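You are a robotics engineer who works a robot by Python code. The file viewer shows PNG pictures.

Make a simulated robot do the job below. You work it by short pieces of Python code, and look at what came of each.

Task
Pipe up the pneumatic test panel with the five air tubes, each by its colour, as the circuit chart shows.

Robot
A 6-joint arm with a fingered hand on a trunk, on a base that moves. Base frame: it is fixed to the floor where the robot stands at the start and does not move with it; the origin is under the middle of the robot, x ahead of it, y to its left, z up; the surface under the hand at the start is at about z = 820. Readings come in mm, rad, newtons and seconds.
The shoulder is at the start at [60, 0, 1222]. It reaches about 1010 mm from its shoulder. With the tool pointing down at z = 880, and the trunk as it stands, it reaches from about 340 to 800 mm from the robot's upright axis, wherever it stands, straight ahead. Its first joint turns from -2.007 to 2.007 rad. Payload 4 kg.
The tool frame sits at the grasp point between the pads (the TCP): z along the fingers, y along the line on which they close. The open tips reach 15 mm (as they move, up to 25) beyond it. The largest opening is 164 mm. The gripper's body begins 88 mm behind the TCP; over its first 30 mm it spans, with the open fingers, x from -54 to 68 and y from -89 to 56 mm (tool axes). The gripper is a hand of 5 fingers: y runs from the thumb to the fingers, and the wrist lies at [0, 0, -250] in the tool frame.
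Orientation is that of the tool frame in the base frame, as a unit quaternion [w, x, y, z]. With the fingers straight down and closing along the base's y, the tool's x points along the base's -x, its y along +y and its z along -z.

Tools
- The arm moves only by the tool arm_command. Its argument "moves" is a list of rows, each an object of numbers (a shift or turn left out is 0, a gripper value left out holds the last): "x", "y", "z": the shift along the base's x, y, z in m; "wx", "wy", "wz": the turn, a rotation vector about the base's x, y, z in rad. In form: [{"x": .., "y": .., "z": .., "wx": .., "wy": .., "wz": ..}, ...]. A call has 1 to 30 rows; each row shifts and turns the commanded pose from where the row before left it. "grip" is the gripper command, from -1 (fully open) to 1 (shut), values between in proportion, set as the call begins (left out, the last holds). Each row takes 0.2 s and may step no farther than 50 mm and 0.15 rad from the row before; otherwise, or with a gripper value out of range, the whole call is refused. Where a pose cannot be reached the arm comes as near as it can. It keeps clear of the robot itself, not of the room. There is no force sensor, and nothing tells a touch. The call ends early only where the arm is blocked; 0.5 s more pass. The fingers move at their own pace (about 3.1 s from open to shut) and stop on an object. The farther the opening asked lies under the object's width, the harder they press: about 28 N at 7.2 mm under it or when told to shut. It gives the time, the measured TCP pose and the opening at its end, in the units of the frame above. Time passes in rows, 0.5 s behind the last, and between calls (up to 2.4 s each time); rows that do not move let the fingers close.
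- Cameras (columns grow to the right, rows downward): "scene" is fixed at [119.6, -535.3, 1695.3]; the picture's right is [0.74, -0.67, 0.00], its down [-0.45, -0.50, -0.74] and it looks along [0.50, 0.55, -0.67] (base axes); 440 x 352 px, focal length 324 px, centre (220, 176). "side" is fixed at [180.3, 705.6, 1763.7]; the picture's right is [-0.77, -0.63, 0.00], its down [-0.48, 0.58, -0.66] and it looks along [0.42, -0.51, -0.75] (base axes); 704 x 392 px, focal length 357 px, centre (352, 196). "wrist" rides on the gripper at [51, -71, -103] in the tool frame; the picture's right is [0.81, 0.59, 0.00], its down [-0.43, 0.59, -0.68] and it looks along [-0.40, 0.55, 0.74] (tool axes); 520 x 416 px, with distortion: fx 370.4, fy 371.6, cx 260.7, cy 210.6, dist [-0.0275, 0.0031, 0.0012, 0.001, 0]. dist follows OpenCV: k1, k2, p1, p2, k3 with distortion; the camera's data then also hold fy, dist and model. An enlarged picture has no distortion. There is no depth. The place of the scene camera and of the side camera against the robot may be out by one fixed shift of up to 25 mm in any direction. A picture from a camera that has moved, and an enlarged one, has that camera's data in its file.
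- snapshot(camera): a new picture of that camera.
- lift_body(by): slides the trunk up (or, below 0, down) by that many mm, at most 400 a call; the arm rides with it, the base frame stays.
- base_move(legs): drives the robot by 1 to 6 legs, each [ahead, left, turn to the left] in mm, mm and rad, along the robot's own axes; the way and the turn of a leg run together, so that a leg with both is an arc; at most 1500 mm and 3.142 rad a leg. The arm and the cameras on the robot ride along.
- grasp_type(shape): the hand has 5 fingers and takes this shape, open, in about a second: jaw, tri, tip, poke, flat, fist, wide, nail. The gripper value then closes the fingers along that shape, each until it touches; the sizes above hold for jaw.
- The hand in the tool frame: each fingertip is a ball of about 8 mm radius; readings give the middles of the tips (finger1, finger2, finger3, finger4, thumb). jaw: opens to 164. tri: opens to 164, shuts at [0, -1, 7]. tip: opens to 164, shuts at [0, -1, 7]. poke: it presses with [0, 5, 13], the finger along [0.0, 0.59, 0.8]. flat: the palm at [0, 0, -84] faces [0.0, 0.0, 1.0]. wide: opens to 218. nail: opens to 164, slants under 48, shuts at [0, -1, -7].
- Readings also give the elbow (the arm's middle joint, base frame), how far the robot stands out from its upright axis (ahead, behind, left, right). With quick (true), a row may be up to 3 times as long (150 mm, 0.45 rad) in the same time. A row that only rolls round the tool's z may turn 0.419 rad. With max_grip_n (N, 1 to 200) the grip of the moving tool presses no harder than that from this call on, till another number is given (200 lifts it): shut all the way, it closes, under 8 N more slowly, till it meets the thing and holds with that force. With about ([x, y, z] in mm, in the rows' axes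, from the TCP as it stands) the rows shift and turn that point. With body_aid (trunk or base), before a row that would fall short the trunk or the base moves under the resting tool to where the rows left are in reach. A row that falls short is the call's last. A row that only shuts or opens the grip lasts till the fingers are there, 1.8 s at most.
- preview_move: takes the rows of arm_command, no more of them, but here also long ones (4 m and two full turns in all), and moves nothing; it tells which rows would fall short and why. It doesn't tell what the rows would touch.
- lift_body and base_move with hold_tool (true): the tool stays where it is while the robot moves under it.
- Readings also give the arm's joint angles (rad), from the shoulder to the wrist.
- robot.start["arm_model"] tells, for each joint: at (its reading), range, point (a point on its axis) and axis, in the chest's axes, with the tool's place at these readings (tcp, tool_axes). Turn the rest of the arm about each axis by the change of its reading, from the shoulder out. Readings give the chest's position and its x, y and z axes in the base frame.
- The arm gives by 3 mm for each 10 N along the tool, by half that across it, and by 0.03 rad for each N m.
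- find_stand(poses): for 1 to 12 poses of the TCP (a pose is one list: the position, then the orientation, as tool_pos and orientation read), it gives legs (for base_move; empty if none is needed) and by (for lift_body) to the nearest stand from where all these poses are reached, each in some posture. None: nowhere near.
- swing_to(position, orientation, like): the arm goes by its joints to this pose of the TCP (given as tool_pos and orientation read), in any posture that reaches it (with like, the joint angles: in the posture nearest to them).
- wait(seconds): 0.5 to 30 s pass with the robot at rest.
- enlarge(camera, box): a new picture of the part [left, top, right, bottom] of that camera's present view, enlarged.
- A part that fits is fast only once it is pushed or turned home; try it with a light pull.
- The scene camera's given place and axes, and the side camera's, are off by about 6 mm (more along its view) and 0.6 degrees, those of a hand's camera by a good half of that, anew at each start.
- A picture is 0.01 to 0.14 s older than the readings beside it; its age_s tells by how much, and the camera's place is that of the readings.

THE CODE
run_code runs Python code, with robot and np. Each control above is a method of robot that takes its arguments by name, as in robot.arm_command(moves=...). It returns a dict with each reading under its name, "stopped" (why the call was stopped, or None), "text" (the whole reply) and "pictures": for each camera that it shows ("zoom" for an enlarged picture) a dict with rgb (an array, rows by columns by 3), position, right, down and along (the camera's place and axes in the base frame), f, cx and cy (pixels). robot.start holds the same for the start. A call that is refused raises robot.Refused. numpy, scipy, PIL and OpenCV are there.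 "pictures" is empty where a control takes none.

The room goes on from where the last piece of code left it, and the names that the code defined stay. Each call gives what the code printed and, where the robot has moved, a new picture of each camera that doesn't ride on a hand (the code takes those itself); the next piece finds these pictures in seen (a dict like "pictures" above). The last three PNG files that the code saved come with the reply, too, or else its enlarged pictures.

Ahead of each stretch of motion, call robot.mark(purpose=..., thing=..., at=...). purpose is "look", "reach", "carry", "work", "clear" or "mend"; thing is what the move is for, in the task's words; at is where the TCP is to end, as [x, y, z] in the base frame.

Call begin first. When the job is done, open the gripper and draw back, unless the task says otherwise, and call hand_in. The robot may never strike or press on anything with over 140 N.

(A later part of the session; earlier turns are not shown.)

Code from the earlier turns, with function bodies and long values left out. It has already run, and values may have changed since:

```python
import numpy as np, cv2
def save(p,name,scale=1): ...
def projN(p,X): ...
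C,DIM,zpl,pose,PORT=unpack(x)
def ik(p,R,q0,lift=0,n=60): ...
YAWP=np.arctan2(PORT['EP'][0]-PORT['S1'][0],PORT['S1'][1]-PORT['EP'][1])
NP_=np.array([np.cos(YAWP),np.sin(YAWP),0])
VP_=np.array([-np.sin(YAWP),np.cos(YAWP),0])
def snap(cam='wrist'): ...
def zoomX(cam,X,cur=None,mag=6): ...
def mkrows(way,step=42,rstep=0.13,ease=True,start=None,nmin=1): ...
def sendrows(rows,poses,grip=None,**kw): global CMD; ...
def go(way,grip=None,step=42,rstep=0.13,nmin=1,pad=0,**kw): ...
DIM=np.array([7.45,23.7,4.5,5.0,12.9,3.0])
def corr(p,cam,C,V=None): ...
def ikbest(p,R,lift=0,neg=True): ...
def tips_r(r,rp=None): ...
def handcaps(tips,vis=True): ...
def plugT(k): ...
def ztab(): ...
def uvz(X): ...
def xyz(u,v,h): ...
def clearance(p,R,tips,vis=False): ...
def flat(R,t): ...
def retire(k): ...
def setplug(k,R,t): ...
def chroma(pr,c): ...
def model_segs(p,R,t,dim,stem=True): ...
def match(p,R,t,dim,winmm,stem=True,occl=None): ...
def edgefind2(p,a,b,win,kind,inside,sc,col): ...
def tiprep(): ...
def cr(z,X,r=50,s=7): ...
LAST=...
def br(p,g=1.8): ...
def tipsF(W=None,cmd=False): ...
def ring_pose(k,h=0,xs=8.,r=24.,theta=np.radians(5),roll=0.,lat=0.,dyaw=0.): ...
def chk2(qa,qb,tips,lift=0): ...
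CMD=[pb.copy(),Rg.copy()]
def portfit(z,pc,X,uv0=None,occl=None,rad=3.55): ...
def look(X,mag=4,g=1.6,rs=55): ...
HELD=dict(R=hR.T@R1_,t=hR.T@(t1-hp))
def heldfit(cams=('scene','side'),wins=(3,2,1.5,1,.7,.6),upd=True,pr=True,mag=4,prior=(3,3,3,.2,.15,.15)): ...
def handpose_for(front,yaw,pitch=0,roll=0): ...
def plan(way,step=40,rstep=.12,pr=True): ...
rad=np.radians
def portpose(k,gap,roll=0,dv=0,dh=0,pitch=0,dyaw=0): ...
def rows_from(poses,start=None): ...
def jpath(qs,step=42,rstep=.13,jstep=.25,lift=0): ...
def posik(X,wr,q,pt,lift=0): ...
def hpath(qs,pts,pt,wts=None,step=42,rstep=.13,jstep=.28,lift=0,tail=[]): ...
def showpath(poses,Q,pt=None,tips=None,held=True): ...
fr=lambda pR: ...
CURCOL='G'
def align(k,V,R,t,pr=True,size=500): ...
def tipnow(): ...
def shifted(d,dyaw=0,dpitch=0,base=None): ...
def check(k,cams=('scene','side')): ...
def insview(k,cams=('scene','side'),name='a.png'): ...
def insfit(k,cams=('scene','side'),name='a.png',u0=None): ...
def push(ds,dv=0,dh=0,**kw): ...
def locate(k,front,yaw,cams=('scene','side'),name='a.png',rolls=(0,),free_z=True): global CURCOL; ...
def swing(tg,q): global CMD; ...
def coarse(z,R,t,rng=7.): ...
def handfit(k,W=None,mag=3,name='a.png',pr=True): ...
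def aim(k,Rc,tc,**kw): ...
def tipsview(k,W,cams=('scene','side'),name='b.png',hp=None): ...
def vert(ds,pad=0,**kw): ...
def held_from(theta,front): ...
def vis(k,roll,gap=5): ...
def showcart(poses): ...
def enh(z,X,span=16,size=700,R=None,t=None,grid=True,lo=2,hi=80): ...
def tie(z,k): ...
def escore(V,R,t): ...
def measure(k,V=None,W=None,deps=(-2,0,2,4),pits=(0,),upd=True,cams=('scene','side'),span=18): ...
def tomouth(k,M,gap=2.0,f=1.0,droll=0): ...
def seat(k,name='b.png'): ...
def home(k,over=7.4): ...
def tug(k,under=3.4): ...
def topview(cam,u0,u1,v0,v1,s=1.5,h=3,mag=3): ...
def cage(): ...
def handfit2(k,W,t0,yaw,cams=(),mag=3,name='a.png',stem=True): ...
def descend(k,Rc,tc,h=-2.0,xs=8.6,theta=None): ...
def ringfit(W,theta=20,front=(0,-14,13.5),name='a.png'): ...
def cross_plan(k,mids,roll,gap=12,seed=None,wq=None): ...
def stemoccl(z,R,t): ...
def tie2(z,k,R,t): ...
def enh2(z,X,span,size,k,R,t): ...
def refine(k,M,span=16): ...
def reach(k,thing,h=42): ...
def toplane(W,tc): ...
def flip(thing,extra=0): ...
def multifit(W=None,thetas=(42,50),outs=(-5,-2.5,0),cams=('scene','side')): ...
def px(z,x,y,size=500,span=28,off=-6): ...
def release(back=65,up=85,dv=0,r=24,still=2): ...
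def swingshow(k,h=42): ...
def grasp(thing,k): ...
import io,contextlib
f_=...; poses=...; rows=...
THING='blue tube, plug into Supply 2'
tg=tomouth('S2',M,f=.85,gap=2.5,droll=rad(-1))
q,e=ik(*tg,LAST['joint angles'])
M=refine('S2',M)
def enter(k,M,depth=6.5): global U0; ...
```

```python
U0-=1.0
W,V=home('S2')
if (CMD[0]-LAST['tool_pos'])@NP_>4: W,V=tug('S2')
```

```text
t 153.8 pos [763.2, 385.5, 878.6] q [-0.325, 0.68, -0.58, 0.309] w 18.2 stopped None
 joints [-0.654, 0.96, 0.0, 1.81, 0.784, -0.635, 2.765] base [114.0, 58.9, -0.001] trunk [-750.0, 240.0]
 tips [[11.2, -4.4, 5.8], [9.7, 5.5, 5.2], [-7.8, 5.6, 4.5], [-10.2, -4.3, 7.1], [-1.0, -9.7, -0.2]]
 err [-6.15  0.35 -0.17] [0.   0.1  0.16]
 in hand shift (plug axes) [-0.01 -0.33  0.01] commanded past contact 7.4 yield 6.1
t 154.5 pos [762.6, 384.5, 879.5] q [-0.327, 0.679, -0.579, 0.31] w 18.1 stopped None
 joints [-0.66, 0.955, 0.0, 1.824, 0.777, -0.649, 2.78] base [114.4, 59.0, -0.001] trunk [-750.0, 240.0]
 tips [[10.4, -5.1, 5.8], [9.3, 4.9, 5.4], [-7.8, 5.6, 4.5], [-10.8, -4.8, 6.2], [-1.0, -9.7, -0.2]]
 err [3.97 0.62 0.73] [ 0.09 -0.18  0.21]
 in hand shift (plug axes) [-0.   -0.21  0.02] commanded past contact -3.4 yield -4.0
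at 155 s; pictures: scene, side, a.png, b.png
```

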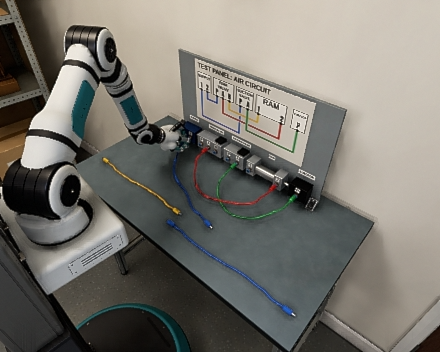

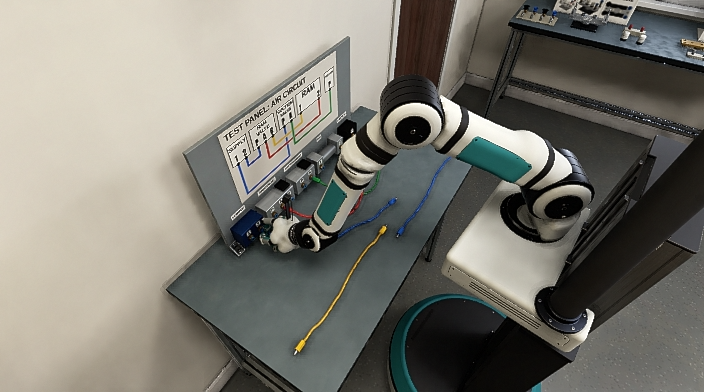

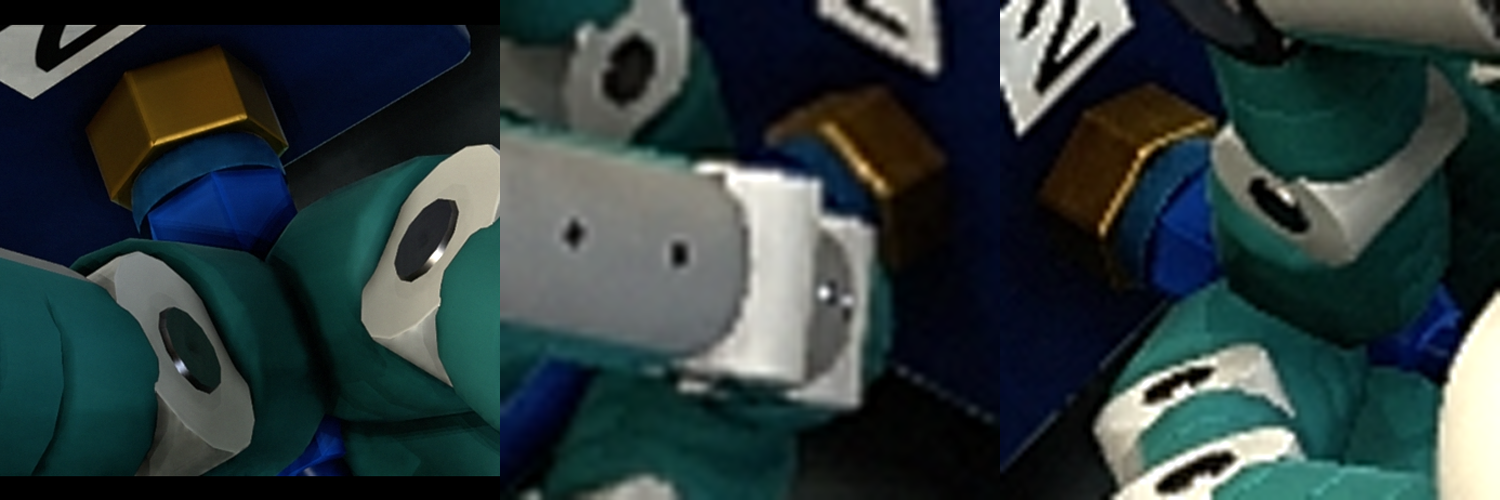

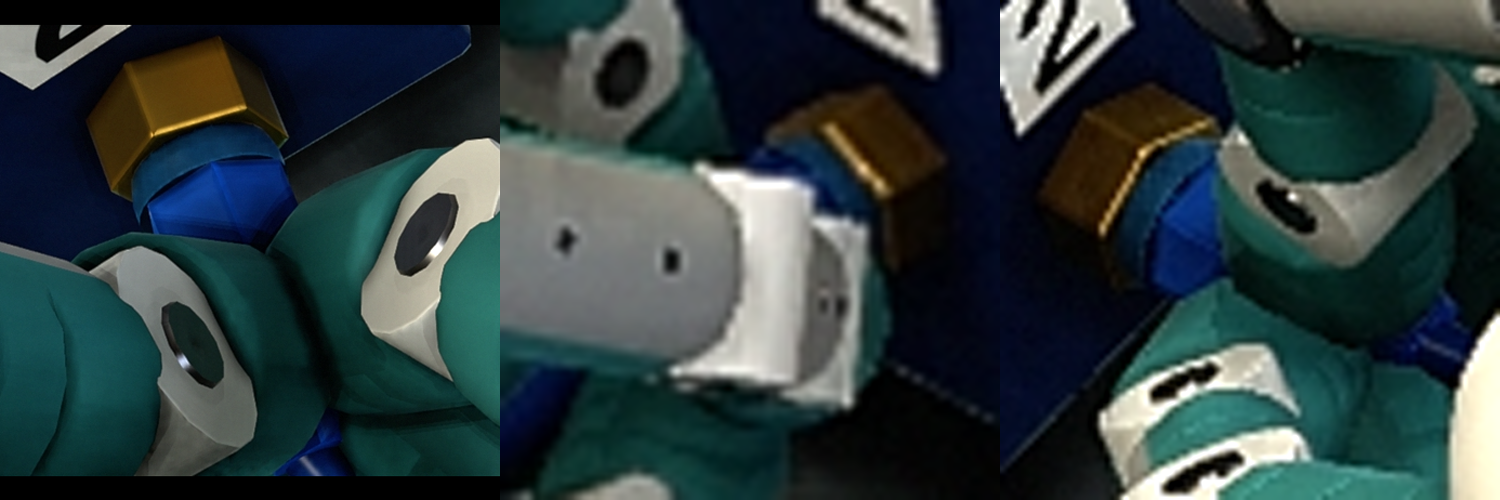

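```python
r=release(70,95,-12)
W,V=insview('S2',name='b.png')
def findplug(k,u,v,yawrel,rng=45):
    """rough pose from the colour blob near (u,v), then the edge fit"""
    global CURCOL
    CURCOL=k[0]; s=2.; P=[]
    for cam in('scene','side'):
        z=corr(zoomX(cam,xyz(u,v,6)),cam,C); vv,uu=np.meshgrid(np.arange(v+rng,v-rng,-1/s),np.arange(u+rng,u-rng,-1/s)); X=PORT['EP']+uu[...,None]*NP_+vv[...,None]*VP_; X[...,2]=ztab()+6.45
        Q=projN(z,X).astype(np.float32)-.5; im=cv2.remap(z['rgb'],Q[...,0],Q[...,1],cv2.INTER_LINEAR); m=(chroma(im.astype(np.float32),CURCOL)>.4).astype(np.uint8)
        m=cv2.morphologyEx(m,cv2.MORPH_OPEN,cv2.getStructuringElement(cv2.MORPH_ELLIPSE,(23,23)))
        if m.sum()>600:
            pts=np.c_[uu[m>0],vv[m>0]]; c=pts.mean(0); a=np.linalg.svd(pts-c,full_matrices=False)[2][0]; a*=np.sign(a@[np.cos(yawrel),np.sin(yawrel)]); P.append(np.r_[c,a]); print(cam,c,np.degrees(np.arctan2(a[1],a[0])),m.sum()/s/s)
    P=np.mean(P,0); a=P[2:]/np.linalg.norm(P[2:]); f=P[:2]+13.3*a; yw=YAWP+np.arctan2(a[1],a[0])
    R,t=locate(k,xyz(f[0],f[1],6.45),yw); 
    if k in pose: retire(k)
    setplug(k,R,t); return R,t
R,t=findplug('AR',-260,178,rad(-100)); swingshow('AR',42)
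```

```text
margins [1.23 0.95 0.44 1.97 0.75 0.23]
t 157.4 pos [691.6, 365.5, 972.1] q [-0.325, 0.679, -0.58, 0.31] w 32.7 stopped None
 joints [-0.724, 0.632, 0.0, 2.133, 0.876, -0.653, 2.731] base [114.1, 58.9, -0.001] trunk [-750.0, 240.0]
 tips [[23.4, -7.9, 6.2], [13.8, 19.5, 7.3], [-14.2, 18.8, 6.0], [-23.4, -7.7, 6.3], [-0.2, -24.3, 6.7]]
 err [ 1.32 -0.34 -1.65] [-0.03 -0.01  0.06]
scene [-259.94  182.64] -107.55944626172133 445.75
side [-260.94  179.59] -102.17853034261627 532.25
fit cost 7.3 n [28, 24] shift [ 0.01 -0.02  0.08] [ 0.21  0.07 -0.04]
AR front [570.26   0.83 825.9 ] uvz [-264.08  166.73    6.64] ypr [-97.67   0.14   2.79]
[-103.  514.  154.] (116.5, 14, 122.6)
[-99. 478. 131.] (96.9, 2, 98.0)
[-108.  433.  108.] (93.5, 2, 81.1)
[-129.  379.   87.] (99.9, 4, 62.3)
[-162.  318.   71.] (126.7, 4, 49.2)
[-206.  252.   62.] (155.0, 6, 44.0)
[-260.  183.   61.] (210.0, 6, 44.5)
at 157 s; pictures: scene, side, b.png, a.png
```

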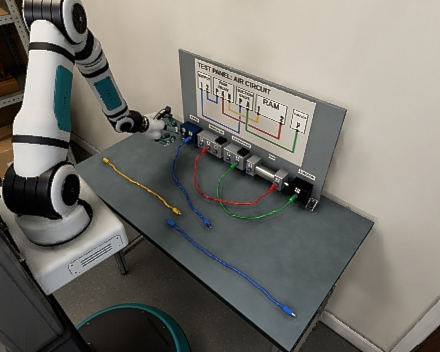

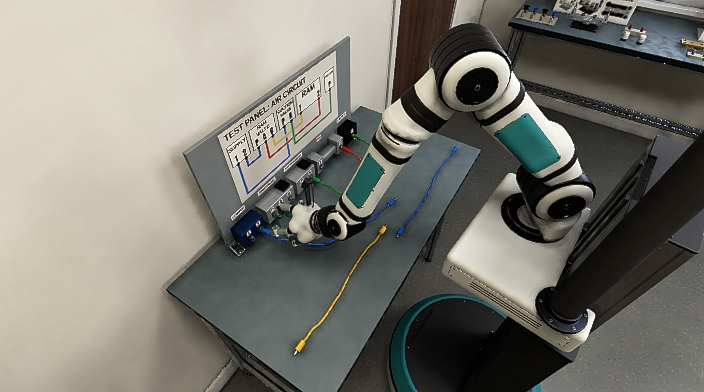

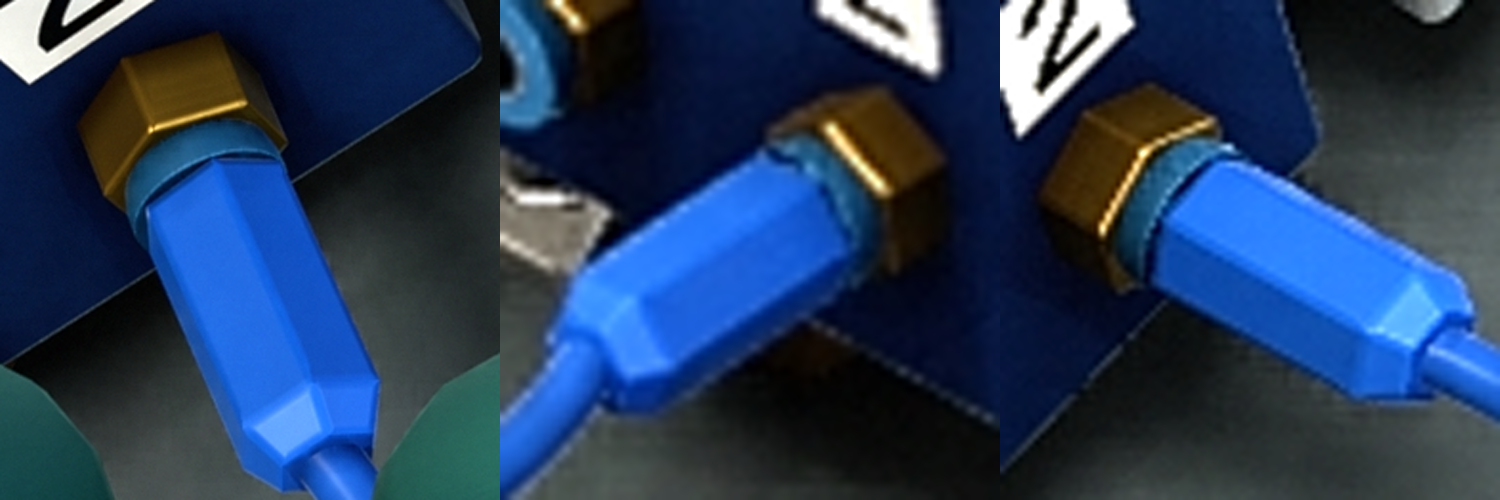

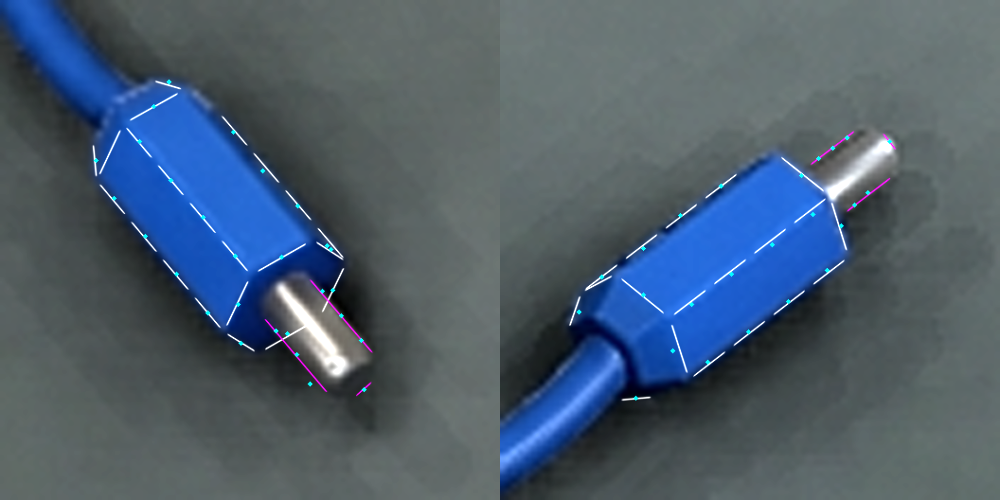

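```python
W,Rc,tc=reach('AR','blue tube, free plug',40); tc=toplane(W,tc); print(tc-plugT('AR')[1])
```

```text
[ 0.05  0.59  0.    2.2  -0.26  0.37 -1.25] (92.2, 41.6, 47, -1)
t 163.5 pos [572.7, 17.2, 879.0] q [-0.002, 0.066, 0.997, -0.046] w 32.7 stopped None
 joints [0.052, 0.583, 0.0, 2.206, -0.262, 0.367, -1.246] base [114.1, 58.9, -0.001] trunk [-750.0, 240.0]
 tips [[23.4, -7.9, 6.2], [13.8, 19.5, 7.3], [-14.2, 18.8, 6.0], [-23.4, -7.7, 6.3], [-0.2, -24.3, 6.7]]
 err [ 0.23 -0.02  0.47] [ 0.01 -0.12  0.1 ]
fit cost 7.6 n [22] shift [ 0.01 -0.27  0.7 ] [-2.01  0.41 -0.66]
 vs fixed cams: as read [ 0.7  -0.34  0.57] in commanded frame [-0.03  0.29 -1.  ] ypr [-98.46   0.4    0.57] was yaw -97.7
[-0.37  0.03  0.  ]
at 164 s; pictures: scene, side, a.png, c.png
```

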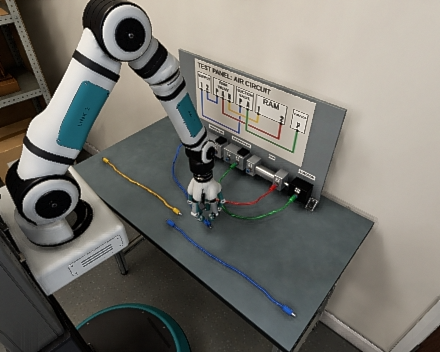

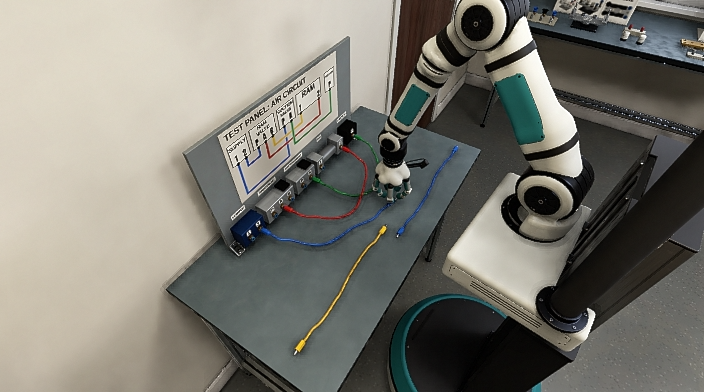

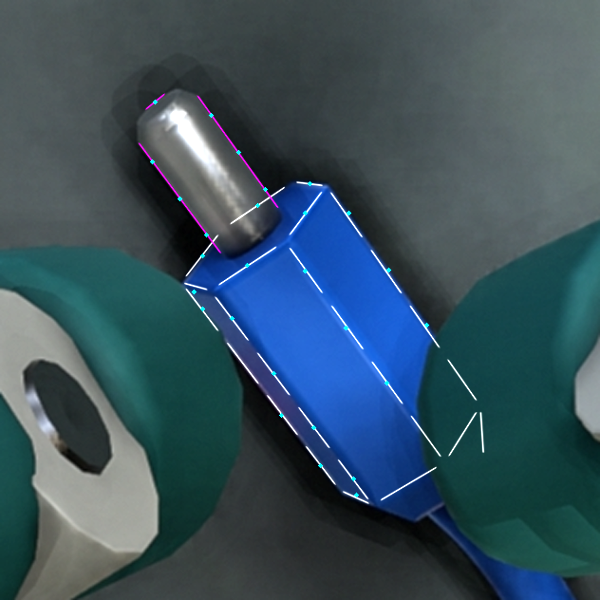

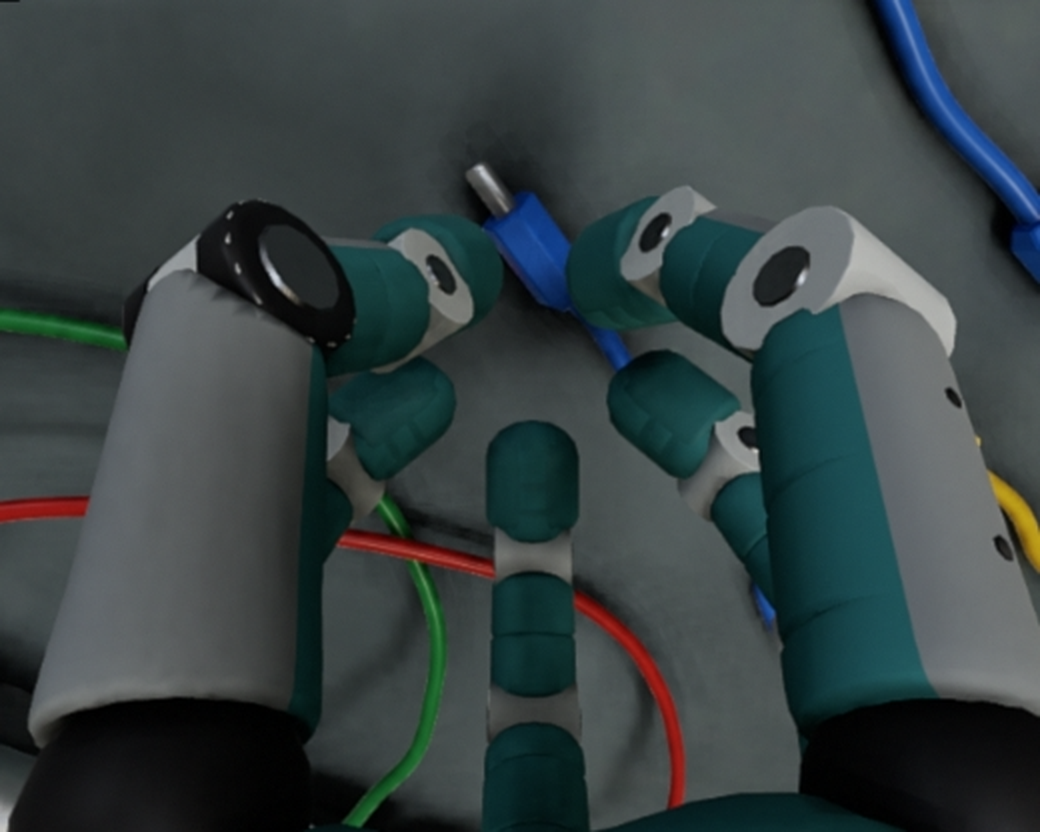

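```python
W=descend('AR',Rc,tc,h=-2.0,xs=8.0)
```

```text
t 165.1 pos [572.2, 15.6, 839.0] q [-0.003, 0.074, 0.996, -0.05] w 32.6 stopped None
 joints [0.052, 0.7, 0.0, 2.168, -0.34, 0.3, -1.147] base [114.1, 58.9, -0.001] trunk [-750.0, 240.0]
 tips [[23.4, -7.9, 6.2], [13.8, 19.5, 7.3], [-14.2, 18.8, 6.0], [-23.4, -7.7, 6.3], [-0.4, -24.8, 5.9]]
 err [-0.13 -1.63  2.47] [-0.45 -0.02 -0.03]
at 165 s; pictures: scene, side, b.png, c.png
```

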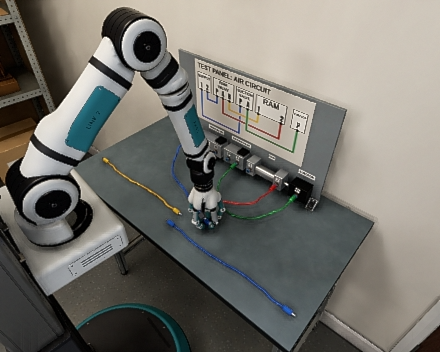

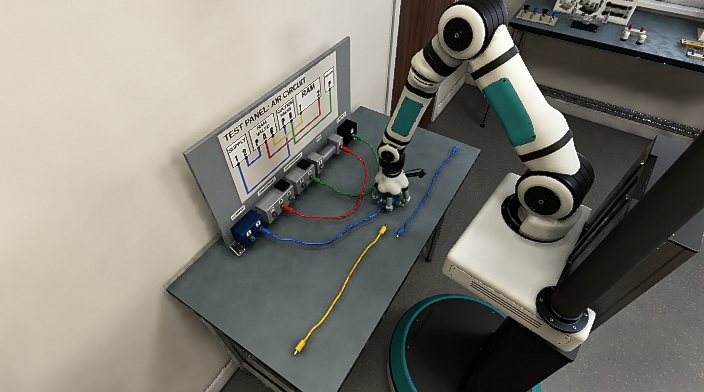

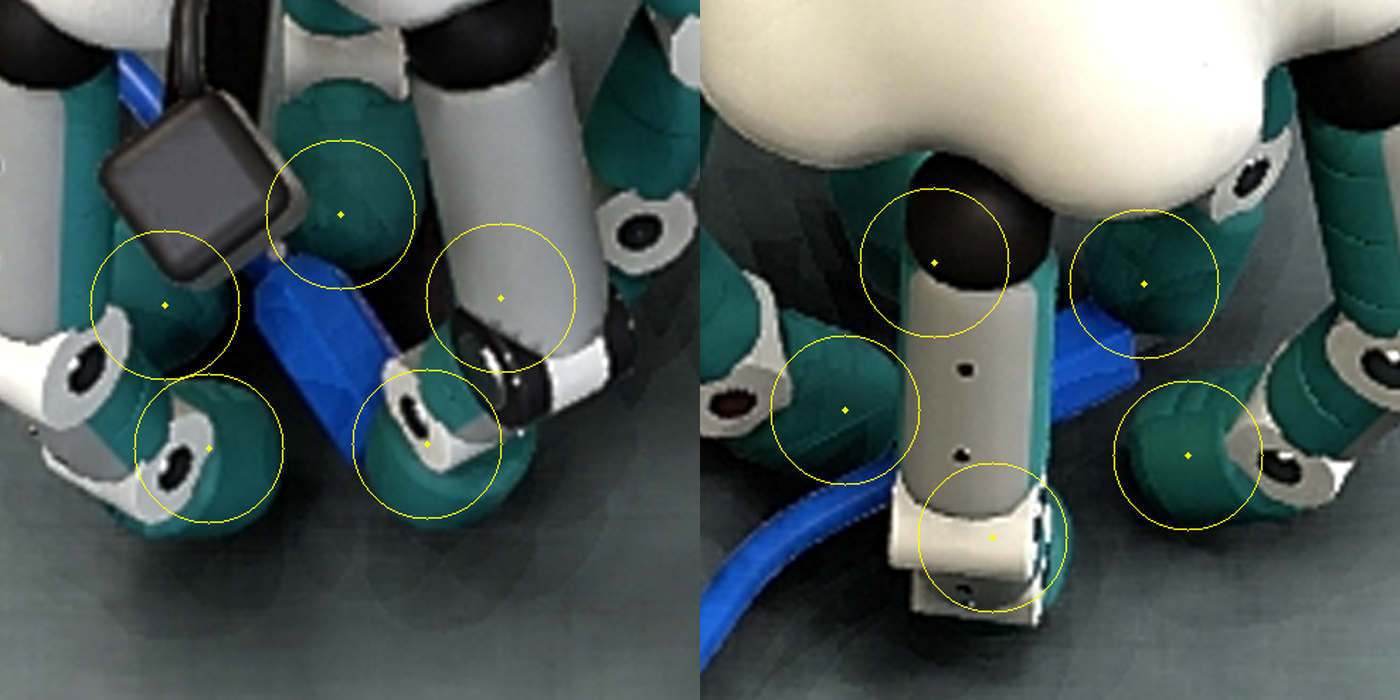

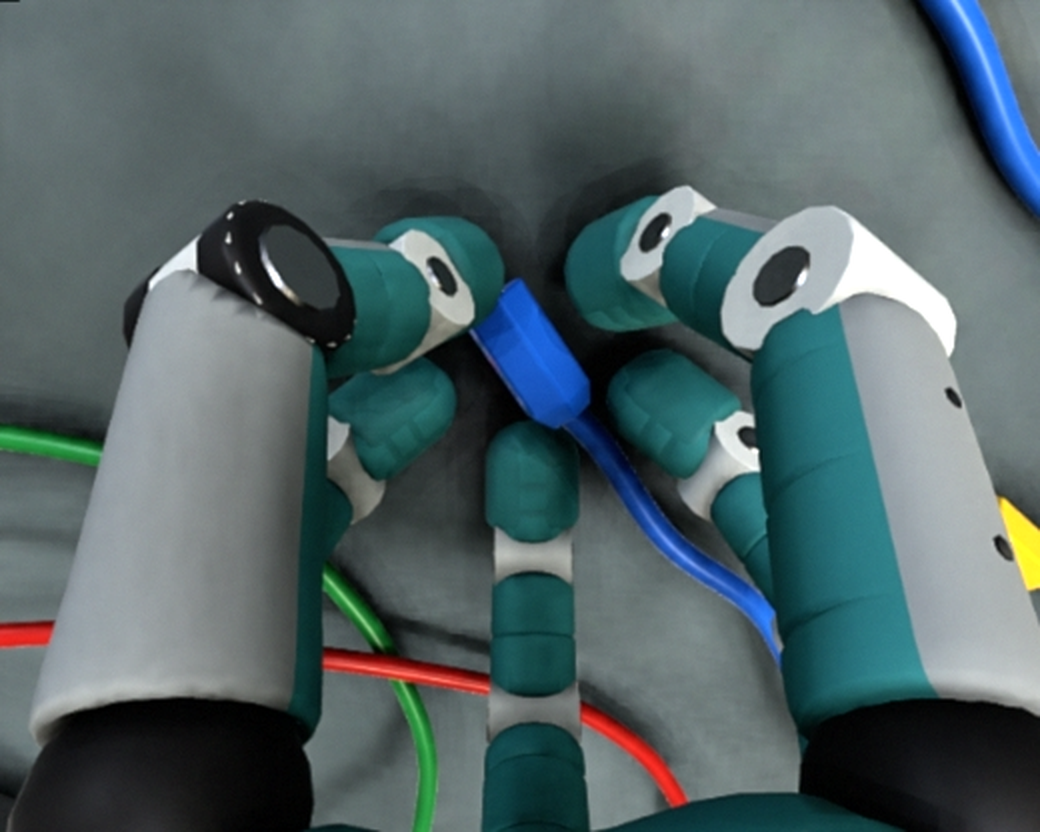

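```python
W=grasp('blue tube, free plug','AR')
```

```text
t 167.0 pos [572.2, 16.0, 839.2] q [-0.003, 0.074, 0.996, -0.05] w 22.4 stopped None
 joints [0.051, 0.698, 0.0, 2.169, -0.342, 0.298, -1.145] base [114.1, 58.9, -0.001] trunk [-750.0, 240.0]
 tips [[12.9, -3.9, 7.2], [9.6, 13.2, 7.4], [-9.6, 12.3, 6.9], [-12.5, -3.7, 7.0], [-0.4, -24.8, 5.9]]
 err [-0.13 -1.23  2.67] [-0.45 -0.02 -0.03]
t 168.4 pos [572.8, 17.1, 847.7] q [-0.004, 0.073, 0.996, -0.048] w 20.6 stopped None
 joints [0.051, 0.674, 0.0, 2.178, -0.314, 0.312, -1.173] base [114.1, 58.9, -0.001] trunk [-750.0, 240.0]
 tips [[11.0, -4.6, 5.9], [10.4, 12.0, 6.6], [-11.0, 11.3, 7.2], [-12.5, -3.7, 7.0], [-0.2, -20.2, 5.2]]
 err [ 0.47 -0.13  1.17] [-0.21  0.09  0.08]
t 169.5 pos [572.2, 17.1, 853.8] q [-0.004, 0.074, 0.996, -0.048] w 19.5 stopped None
 joints [0.051, 0.656, 0.0, 2.183, -0.302, 0.326, -1.185] base [114.1, 58.9, -0.001] trunk [-750.0, 240.0]
 tips [[10.5, -3.8, 5.8], [8.8, 8.5, 5.5], [-10.5, 9.4, 5.3], [-12.3, -4.7, 6.7], [0.3, -17.1, 5.5]]
 err [-0.13 -0.13  1.27] [-0.21  0.08 -0.04]
fit cost 4.6 n [5, 5, 0] shift [-1.23  1.27  0.55] [-6.05  0.39 -2.  ]
in hand: front [ -1.04 -13.82  22.27] axis [ 0.04 -0.67  0.75] theta_rel 48.2 tip moved [-0.29  0.53 -1.2 ]
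tip [-266.18  158.01    5.22]
at 170 s; pictures: scene, side, a.png, c.png
```

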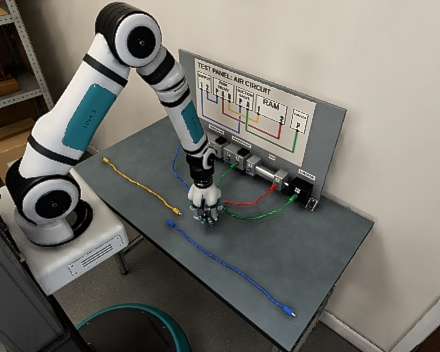

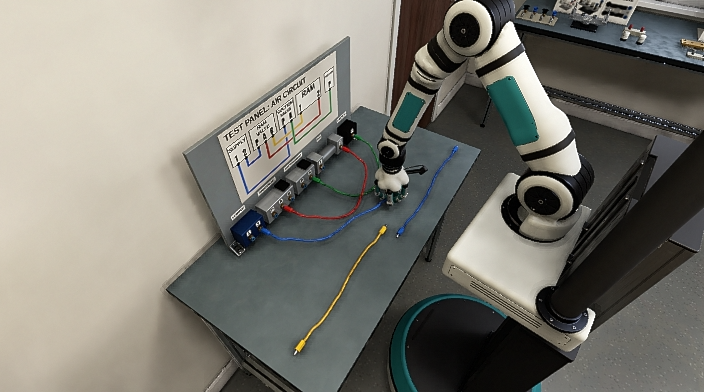

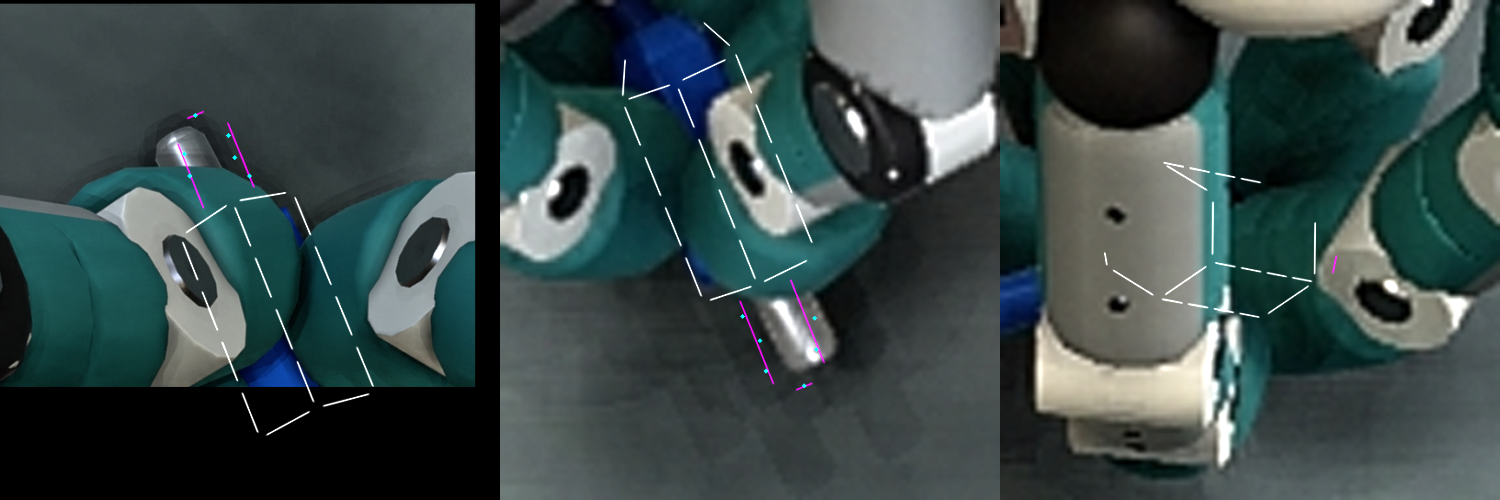

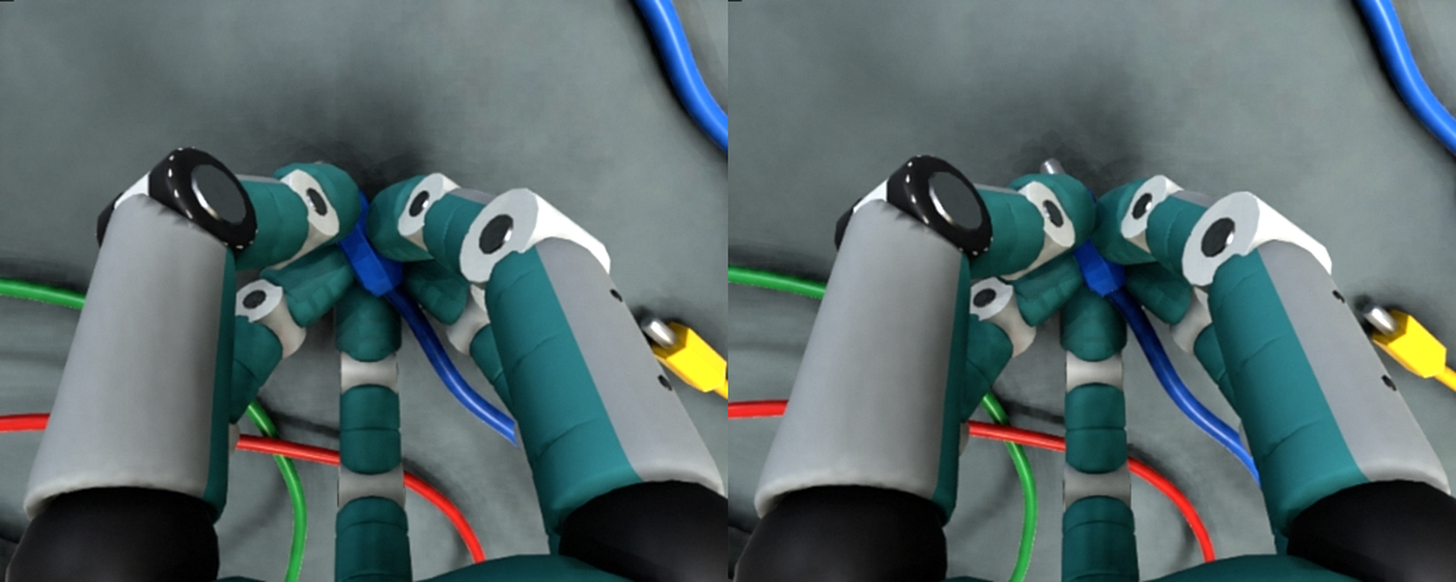

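```python
robot.mark(purpose='mend',thing='blue tube, free plug',at=[float(x) for x in CMD[0]])
r=vert([0],grip=1,max_grip_n=1.5)
r=vert([0,0],grip=1,max_grip_n=200)
W=snap(); save(br(W,1.5),'c.png',2)
```

```text
t 170.2 pos [572.4, 17.0, 853.7] q [-0.004, 0.074, 0.996, -0.048] w 19.1 stopped None
 joints [0.051, 0.656, 0.0, 2.183, -0.302, 0.326, -1.185] base [114.1, 58.9, -0.001] trunk [-750.0, 240.0]
 tips [[9.5, -3.9, 7.5], [9.3, 9.6, 5.8], [-10.5, 9.4, 5.3], [-12.3, -4.7, 6.7], [-0.3, -16.1, 4.5]]
 err [ 0.07 -0.23  1.17] [-0.21  0.08 -0.04]
t 170.7 pos [572.3, 17.0, 853.7] q [-0.004, 0.074, 0.996, -0.048] w 18.9 stopped None
 joints [0.051, 0.656, 0.0, 2.183, -0.302, 0.326, -1.185] base [114.1, 58.9, -0.001] trunk [-750.0, 240.0]
 tips [[10.0, -4.9, 6.2], [8.8, 7.4, 6.4], [-9.9, 9.0, 5.0], [-10.9, -5.1, 6.0], [-0.1, -12.6, 1.5]]
 err [-0.03 -0.23  1.17] [-0.21  0.08 -0.04]
at 171 s; pictures: scene, side, c.png
```

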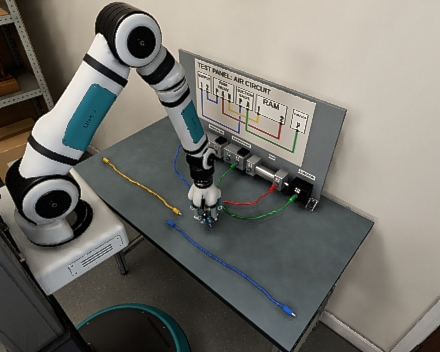

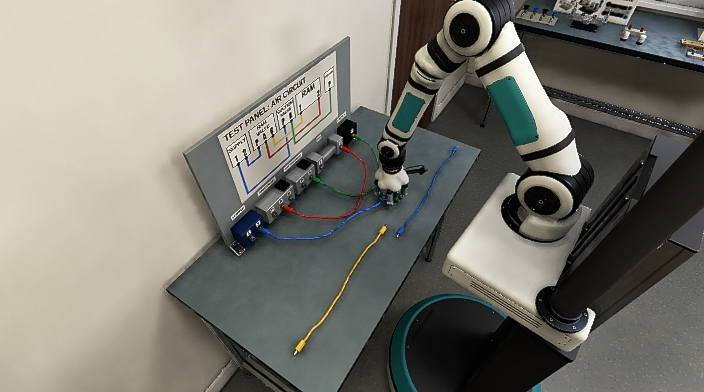

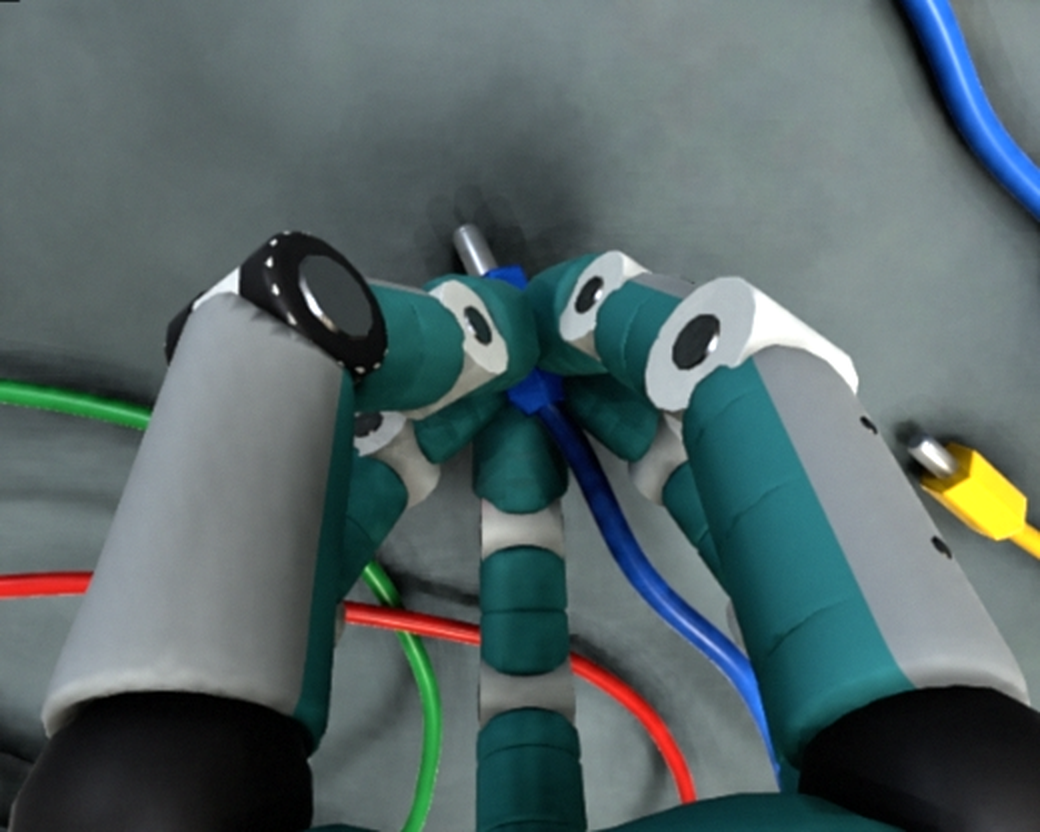

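```python
HELD.update(held_from(rad(44),[-1.3,-13.3,20.5]))
W,V,R2,t2=heldfit(wins=(1.3,1,.7,.6),prior=(1.5,1.5,1.5,.15,.06,.06)); print(uvz(t2+12.9*R2[:,0]))
DONE=['EP','UA','R2','VA','S2']
def nbclear(p,R,tips):
    caps=handcaps(tips,True); ts=np.linspace(0,1,10)[None,:,None]
    Q=(np.array([c[0] for c in caps])[:,None]*(1-ts)+np.array([c[1] for c in caps])[:,None]*ts).reshape(-1,3); rd=np.repeat([c[2] for c in caps],10); U=uvz(Q@R.T+p); out={}
    for k in DONE:
        c=uvz(PORT[k]); lat=np.hypot(U[:,1]-c[1],U[:,2]-c[2]); g=(np.hypot(lat,U[:,0]-np.clip(U[:,0],-24,0))-7.4-rd).min(); g2=(np.hypot(lat,U[:,0]-np.clip(U[:,0],-70,-24))-3-rd).min()
        if min(g,g2)<30: out[k]=(round(g,1),round(g2,1))
    return out
for ro in(-8,-4,0,4):
    p,R=portpose('VP',-12.9,roll=rad(ro)); print(ro,ikbest(p,R,neg=False)[4:],clearance(p,R,LAST['fingertips']),clearance(p,R,tips_r(18)),clearance(p,R,tips_r(24)),nbclear(p,R,LAST['fingertips']),nbclear(p,R,tips_r(20)),nbclear(p,R,tips_r(24)),vis('VP',rad(ro)))
```

```text
fit cost 7.3 n [11, 12, 0] shift [ 1.48  0.18 -0.58] [0.12 5.78 1.85]
in hand: front [ -1.97 -12.85  22.97] axis [-0.03 -0.65  0.76] theta_rel 49.7 tip moved [-1.08  1.4   3.35]
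[-263.95  158.62    4.09]
-8 [-2.27  0.61 -0.54] (9.6, 14, 35.9) (2.9, 14, 31.8) (3.9, 14, 27.6) {'VA': (np.float64(8.1), np.float64(1.5)), 'S2': (np.float64(21.5), np.float64(20.2))} {'VA': (np.float64(2.8), np.float64(-0.6)), 'S2': (np.float64(15.1), np.float64(19.3))} {'VA': (np.float64(1.1), np.float64(-0.4)), 'S2': (np.float64(11.7), np.float64(16.2))} [(3, 0), (7, 1)]
-4 [-2.38  0.59 -0.4 ] (9.6, 14, 37.2) (2.9, 14, 33.1) (3.9, 14, 29.0) {'VA': (np.float64(6.1), np.float64(0.2)), 'S2': (np.float64(24.1), np.float64(20.0))} {'VA': (np.float64(0.8), np.float64(-1.1)), 'S2': (np.float64(17.0), np.float64(19.6))} {'VA': (np.float64(-0.9), np.float64(-0.5)), 'S2': (np.float64(13.9), np.float64(18.3))} [(3, 0), (7, 1)]
0 [-2.49  0.57 -0.27] (9.5, 14, 38.5) (2.8, 14, 34.3) (3.8, 14, 30.5) {'VA': (np.float64(4.0), np.float64(-0.9)), 'S2': (np.float64(25.9), np.float64(20.1))} {'VA': (np.float64(-1.2), np.float64(-1.0)), 'S2': (np.float64(19.0), np.float64(19.3))} {'VA': (np.float64(-3.0), np.float64(-0.1)), 'S2': (np.float64(16.1), np.float64(18.0))} [(3, 0), (7, 2)]
4 [-2.61  0.57 -0.12] (9.5, 14, 38.8) (2.7, 14, 32.9) (3.7, 14, 28.9) {'VA': (np.float64(2.0), np.float64(-1.5)), 'S2': (np.float64(27.7), np.float64(20.5))} {'VA': (np.float64(-3.4), np.float64(-0.5)), 'S2': (np.float64(21.1), np.float64(19.3))} {'VA': (np.float64(-5.2), np.float64(-0.3)), 'S2': (np.float64(18.5), np.float64(17.8))} [(5, 0), (7, 1)]
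at 172 s; pictures: a.png
```

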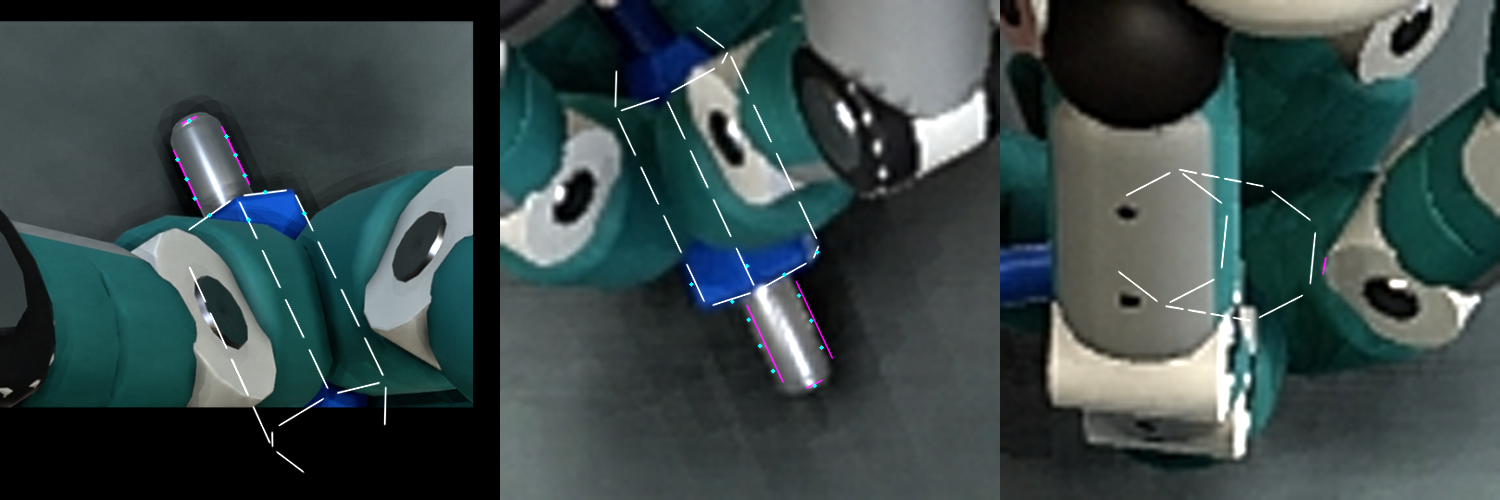

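```python
ROLL=rad(-9)
way=[(CMD[0]+[0,3,24],CMD[1]),handpose_for(xyz(-205,225,92),rad(-72),rad(22),rad(-3)),handpose_for(xyz(-125,345,108),rad(-35),rad(8),rad(-8)),handpose_for(xyz(-72,448,88),rad(-3),rad(2),ROLL),portpose('VP',12,roll=ROLL)]
rows,poses=mkrows(way,38,.125); showcart(poses); print([nbclear(p,R,LAST['fingertips']) for p,R in poses[-4:]])
print(robot.preview_move(moves=rows)['text'][:60])
```

```text
[-262.  170.   30.] [-96.  44.] [-0.27  0.36 -1.22] (212.8, 6, 36.5)
[-258.  176.   51.] [-91.  41.] [-0.41  0.41 -1.11] (213.3, 9, 55.7)
[-248.  184.   65.] [-87.  36.] [-0.54  0.48 -1.01] (205.7, 9, 68.4)
[-235.  196.   76.] [-82.  32.] [-0.64  0.55 -0.94] (196.5, 9, 78.0)
[-221.  208.   85.] [-77.  27.] [-0.73  0.62 -0.9 ] (187.2, 9, 84.8)
[-207.  222.   91.] [-73.  23.] [-0.8   0.68 -0.87] (176.9, 9, 88.8)
[-194.  238.   95.] [-67.  20.] [-0.88  0.7  -0.85] (169.7, 9, 91.4)
[-180.  257.   99.] [-60.  17.] [-0.96  0.72 -0.84] (163.0, 9, 93.7)
[-167.  277.  102.] [-54.  15.] [-1.04  0.73 -0.84] (155.6, 10, 95.5)
[-153.  299.  105.] [-48.  13.] [-1.11  0.75 -0.83] (147.0, 10, 96.6)
[-139.  321.  107.] [-42.  10.] [-1.19  0.76 -0.84] (139.0, 10, 96.4)
[-126.  343.  108.] [-36.   8.] [-1.27  0.77 -0.84] (129.9, 10, 95.6)
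[-115.  366.  108.] [-29.   7.] [-1.38  0.75 -0.82] (123.6, 10, 94.2)
[-104.  391.  105.] [-22.   6.] [-1.5   0.73 -0.78] (116.2, 11, 90.5)
[-94. 415. 101.] [-15.   4.] [-1.63  0.71 -0.74] (106.9, 11, 84.9)
[-83. 435.  94.] [-9.  3.] [-1.78  0.69 -0.69] (95.7, 11, 77.6)
[-68. 450.  86.] [-2.  2.] [-1.96  0.68 -0.62] (80.5, 11, 68.1)
[-40. 458.  66.] [4. 1.] [-2.17  0.66 -0.55] (49.2, 11, 46.8)
[-25. 460.  55.] [7. 0.] [-2.27  0.65 -0.51] (33.9, 14, 35.6)
margins [1.26 0.86 0.36 0.6  0.64 1.78] ikerr 9.198925189311013e-06
[{}, {}, {'VA': (np.float64(30.1), np.float64(13.3))}, {'VA': (np.float64(17.5), np.float64(7.5)), 'S2': (np.float64(29.4), np.float64(20.8))}]
every row is in reach
fingertips at the last pose, as now be
at 172 s; pictures: scene, side
```

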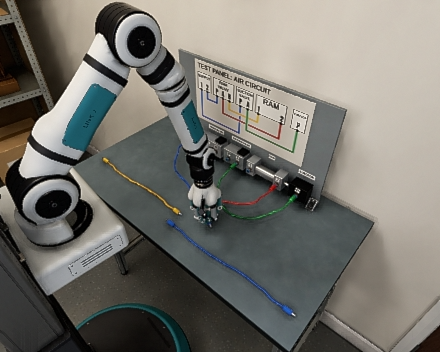

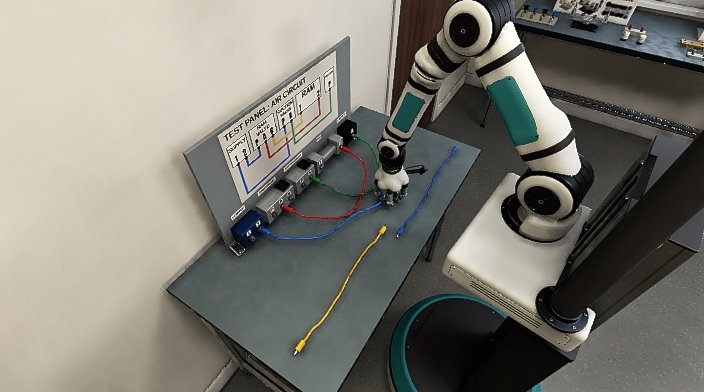

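```python
THING='blue tube, plug into Ram valve P'
robot.mark(purpose='carry',thing='blue tube, plug for Ram valve P',at=[float(x) for x in poses[-1][0]])
r=sendrows(rows,poses)
M=measure('VP',deps=(-3,-1.5,0,1.5,3)); save(M['W'],'c.png',2); save(topview('scene',-420,30,-260,820,1.4),'b.png')
```

```text
t 175.9 pos [747.3, 317.1, 879.0] q [-0.263, 0.687, -0.588, 0.336] w 17.7 stopped None
 joints [-0.602, 0.899, 0.0, 1.925, -2.264, 0.649, -0.515] base [114.1, 58.9, -0.001] trunk [-750.0, 240.0]
 tips [[10.0, -4.9, 6.2], [8.8, 7.4, 6.4], [-9.4, 8.0, 5.2], [-10.9, -5.1, 6.0], [0.3, -10.5, 1.2]]
 err [-0.19  0.22 -0.24] [ 0.07  0.11 -0.13]
  start -3 0 score [25.5  2.2 11. ] d [12.7   2.57 -0.99] yaw,pitch -1.6 2.2
  start -1.5 0 score [25.5  6.1 17.3] d [11.1   1.87  2.01] yaw,pitch -1.5 1.1
  start 0 0 score [25.5  6.7 17. ] d [11.01  1.83  2.17] yaw,pitch -1.4 1.0
  start 1.5 0 score [26.1  7.2 17.4] d [10.87  1.8   2.32] yaw,pitch -1.3 0.4
  start 3 0 score [25.5  6.1 14.1] d [10.59  1.65  2.85] yaw,pitch -1.3 0.3
tied [([-0.6, -0.6, -0.5], np.float64(0.99), 40), ([-0.0, -0.1, -0.1], np.float64(0.9), 40), ([-0.0, 0.0, -0.0], np.float64(0.92), 40)]
in hand [ -2.29 -12.17  25.43] [-0.01 -0.64  0.77] theta 50.2
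hole-tip (u,v,h) [10.87  1.8   2.32] dyaw -1.3 pitch 0.4
at 176 s; pictures: scene, side, a.png, c.png, b.png
```

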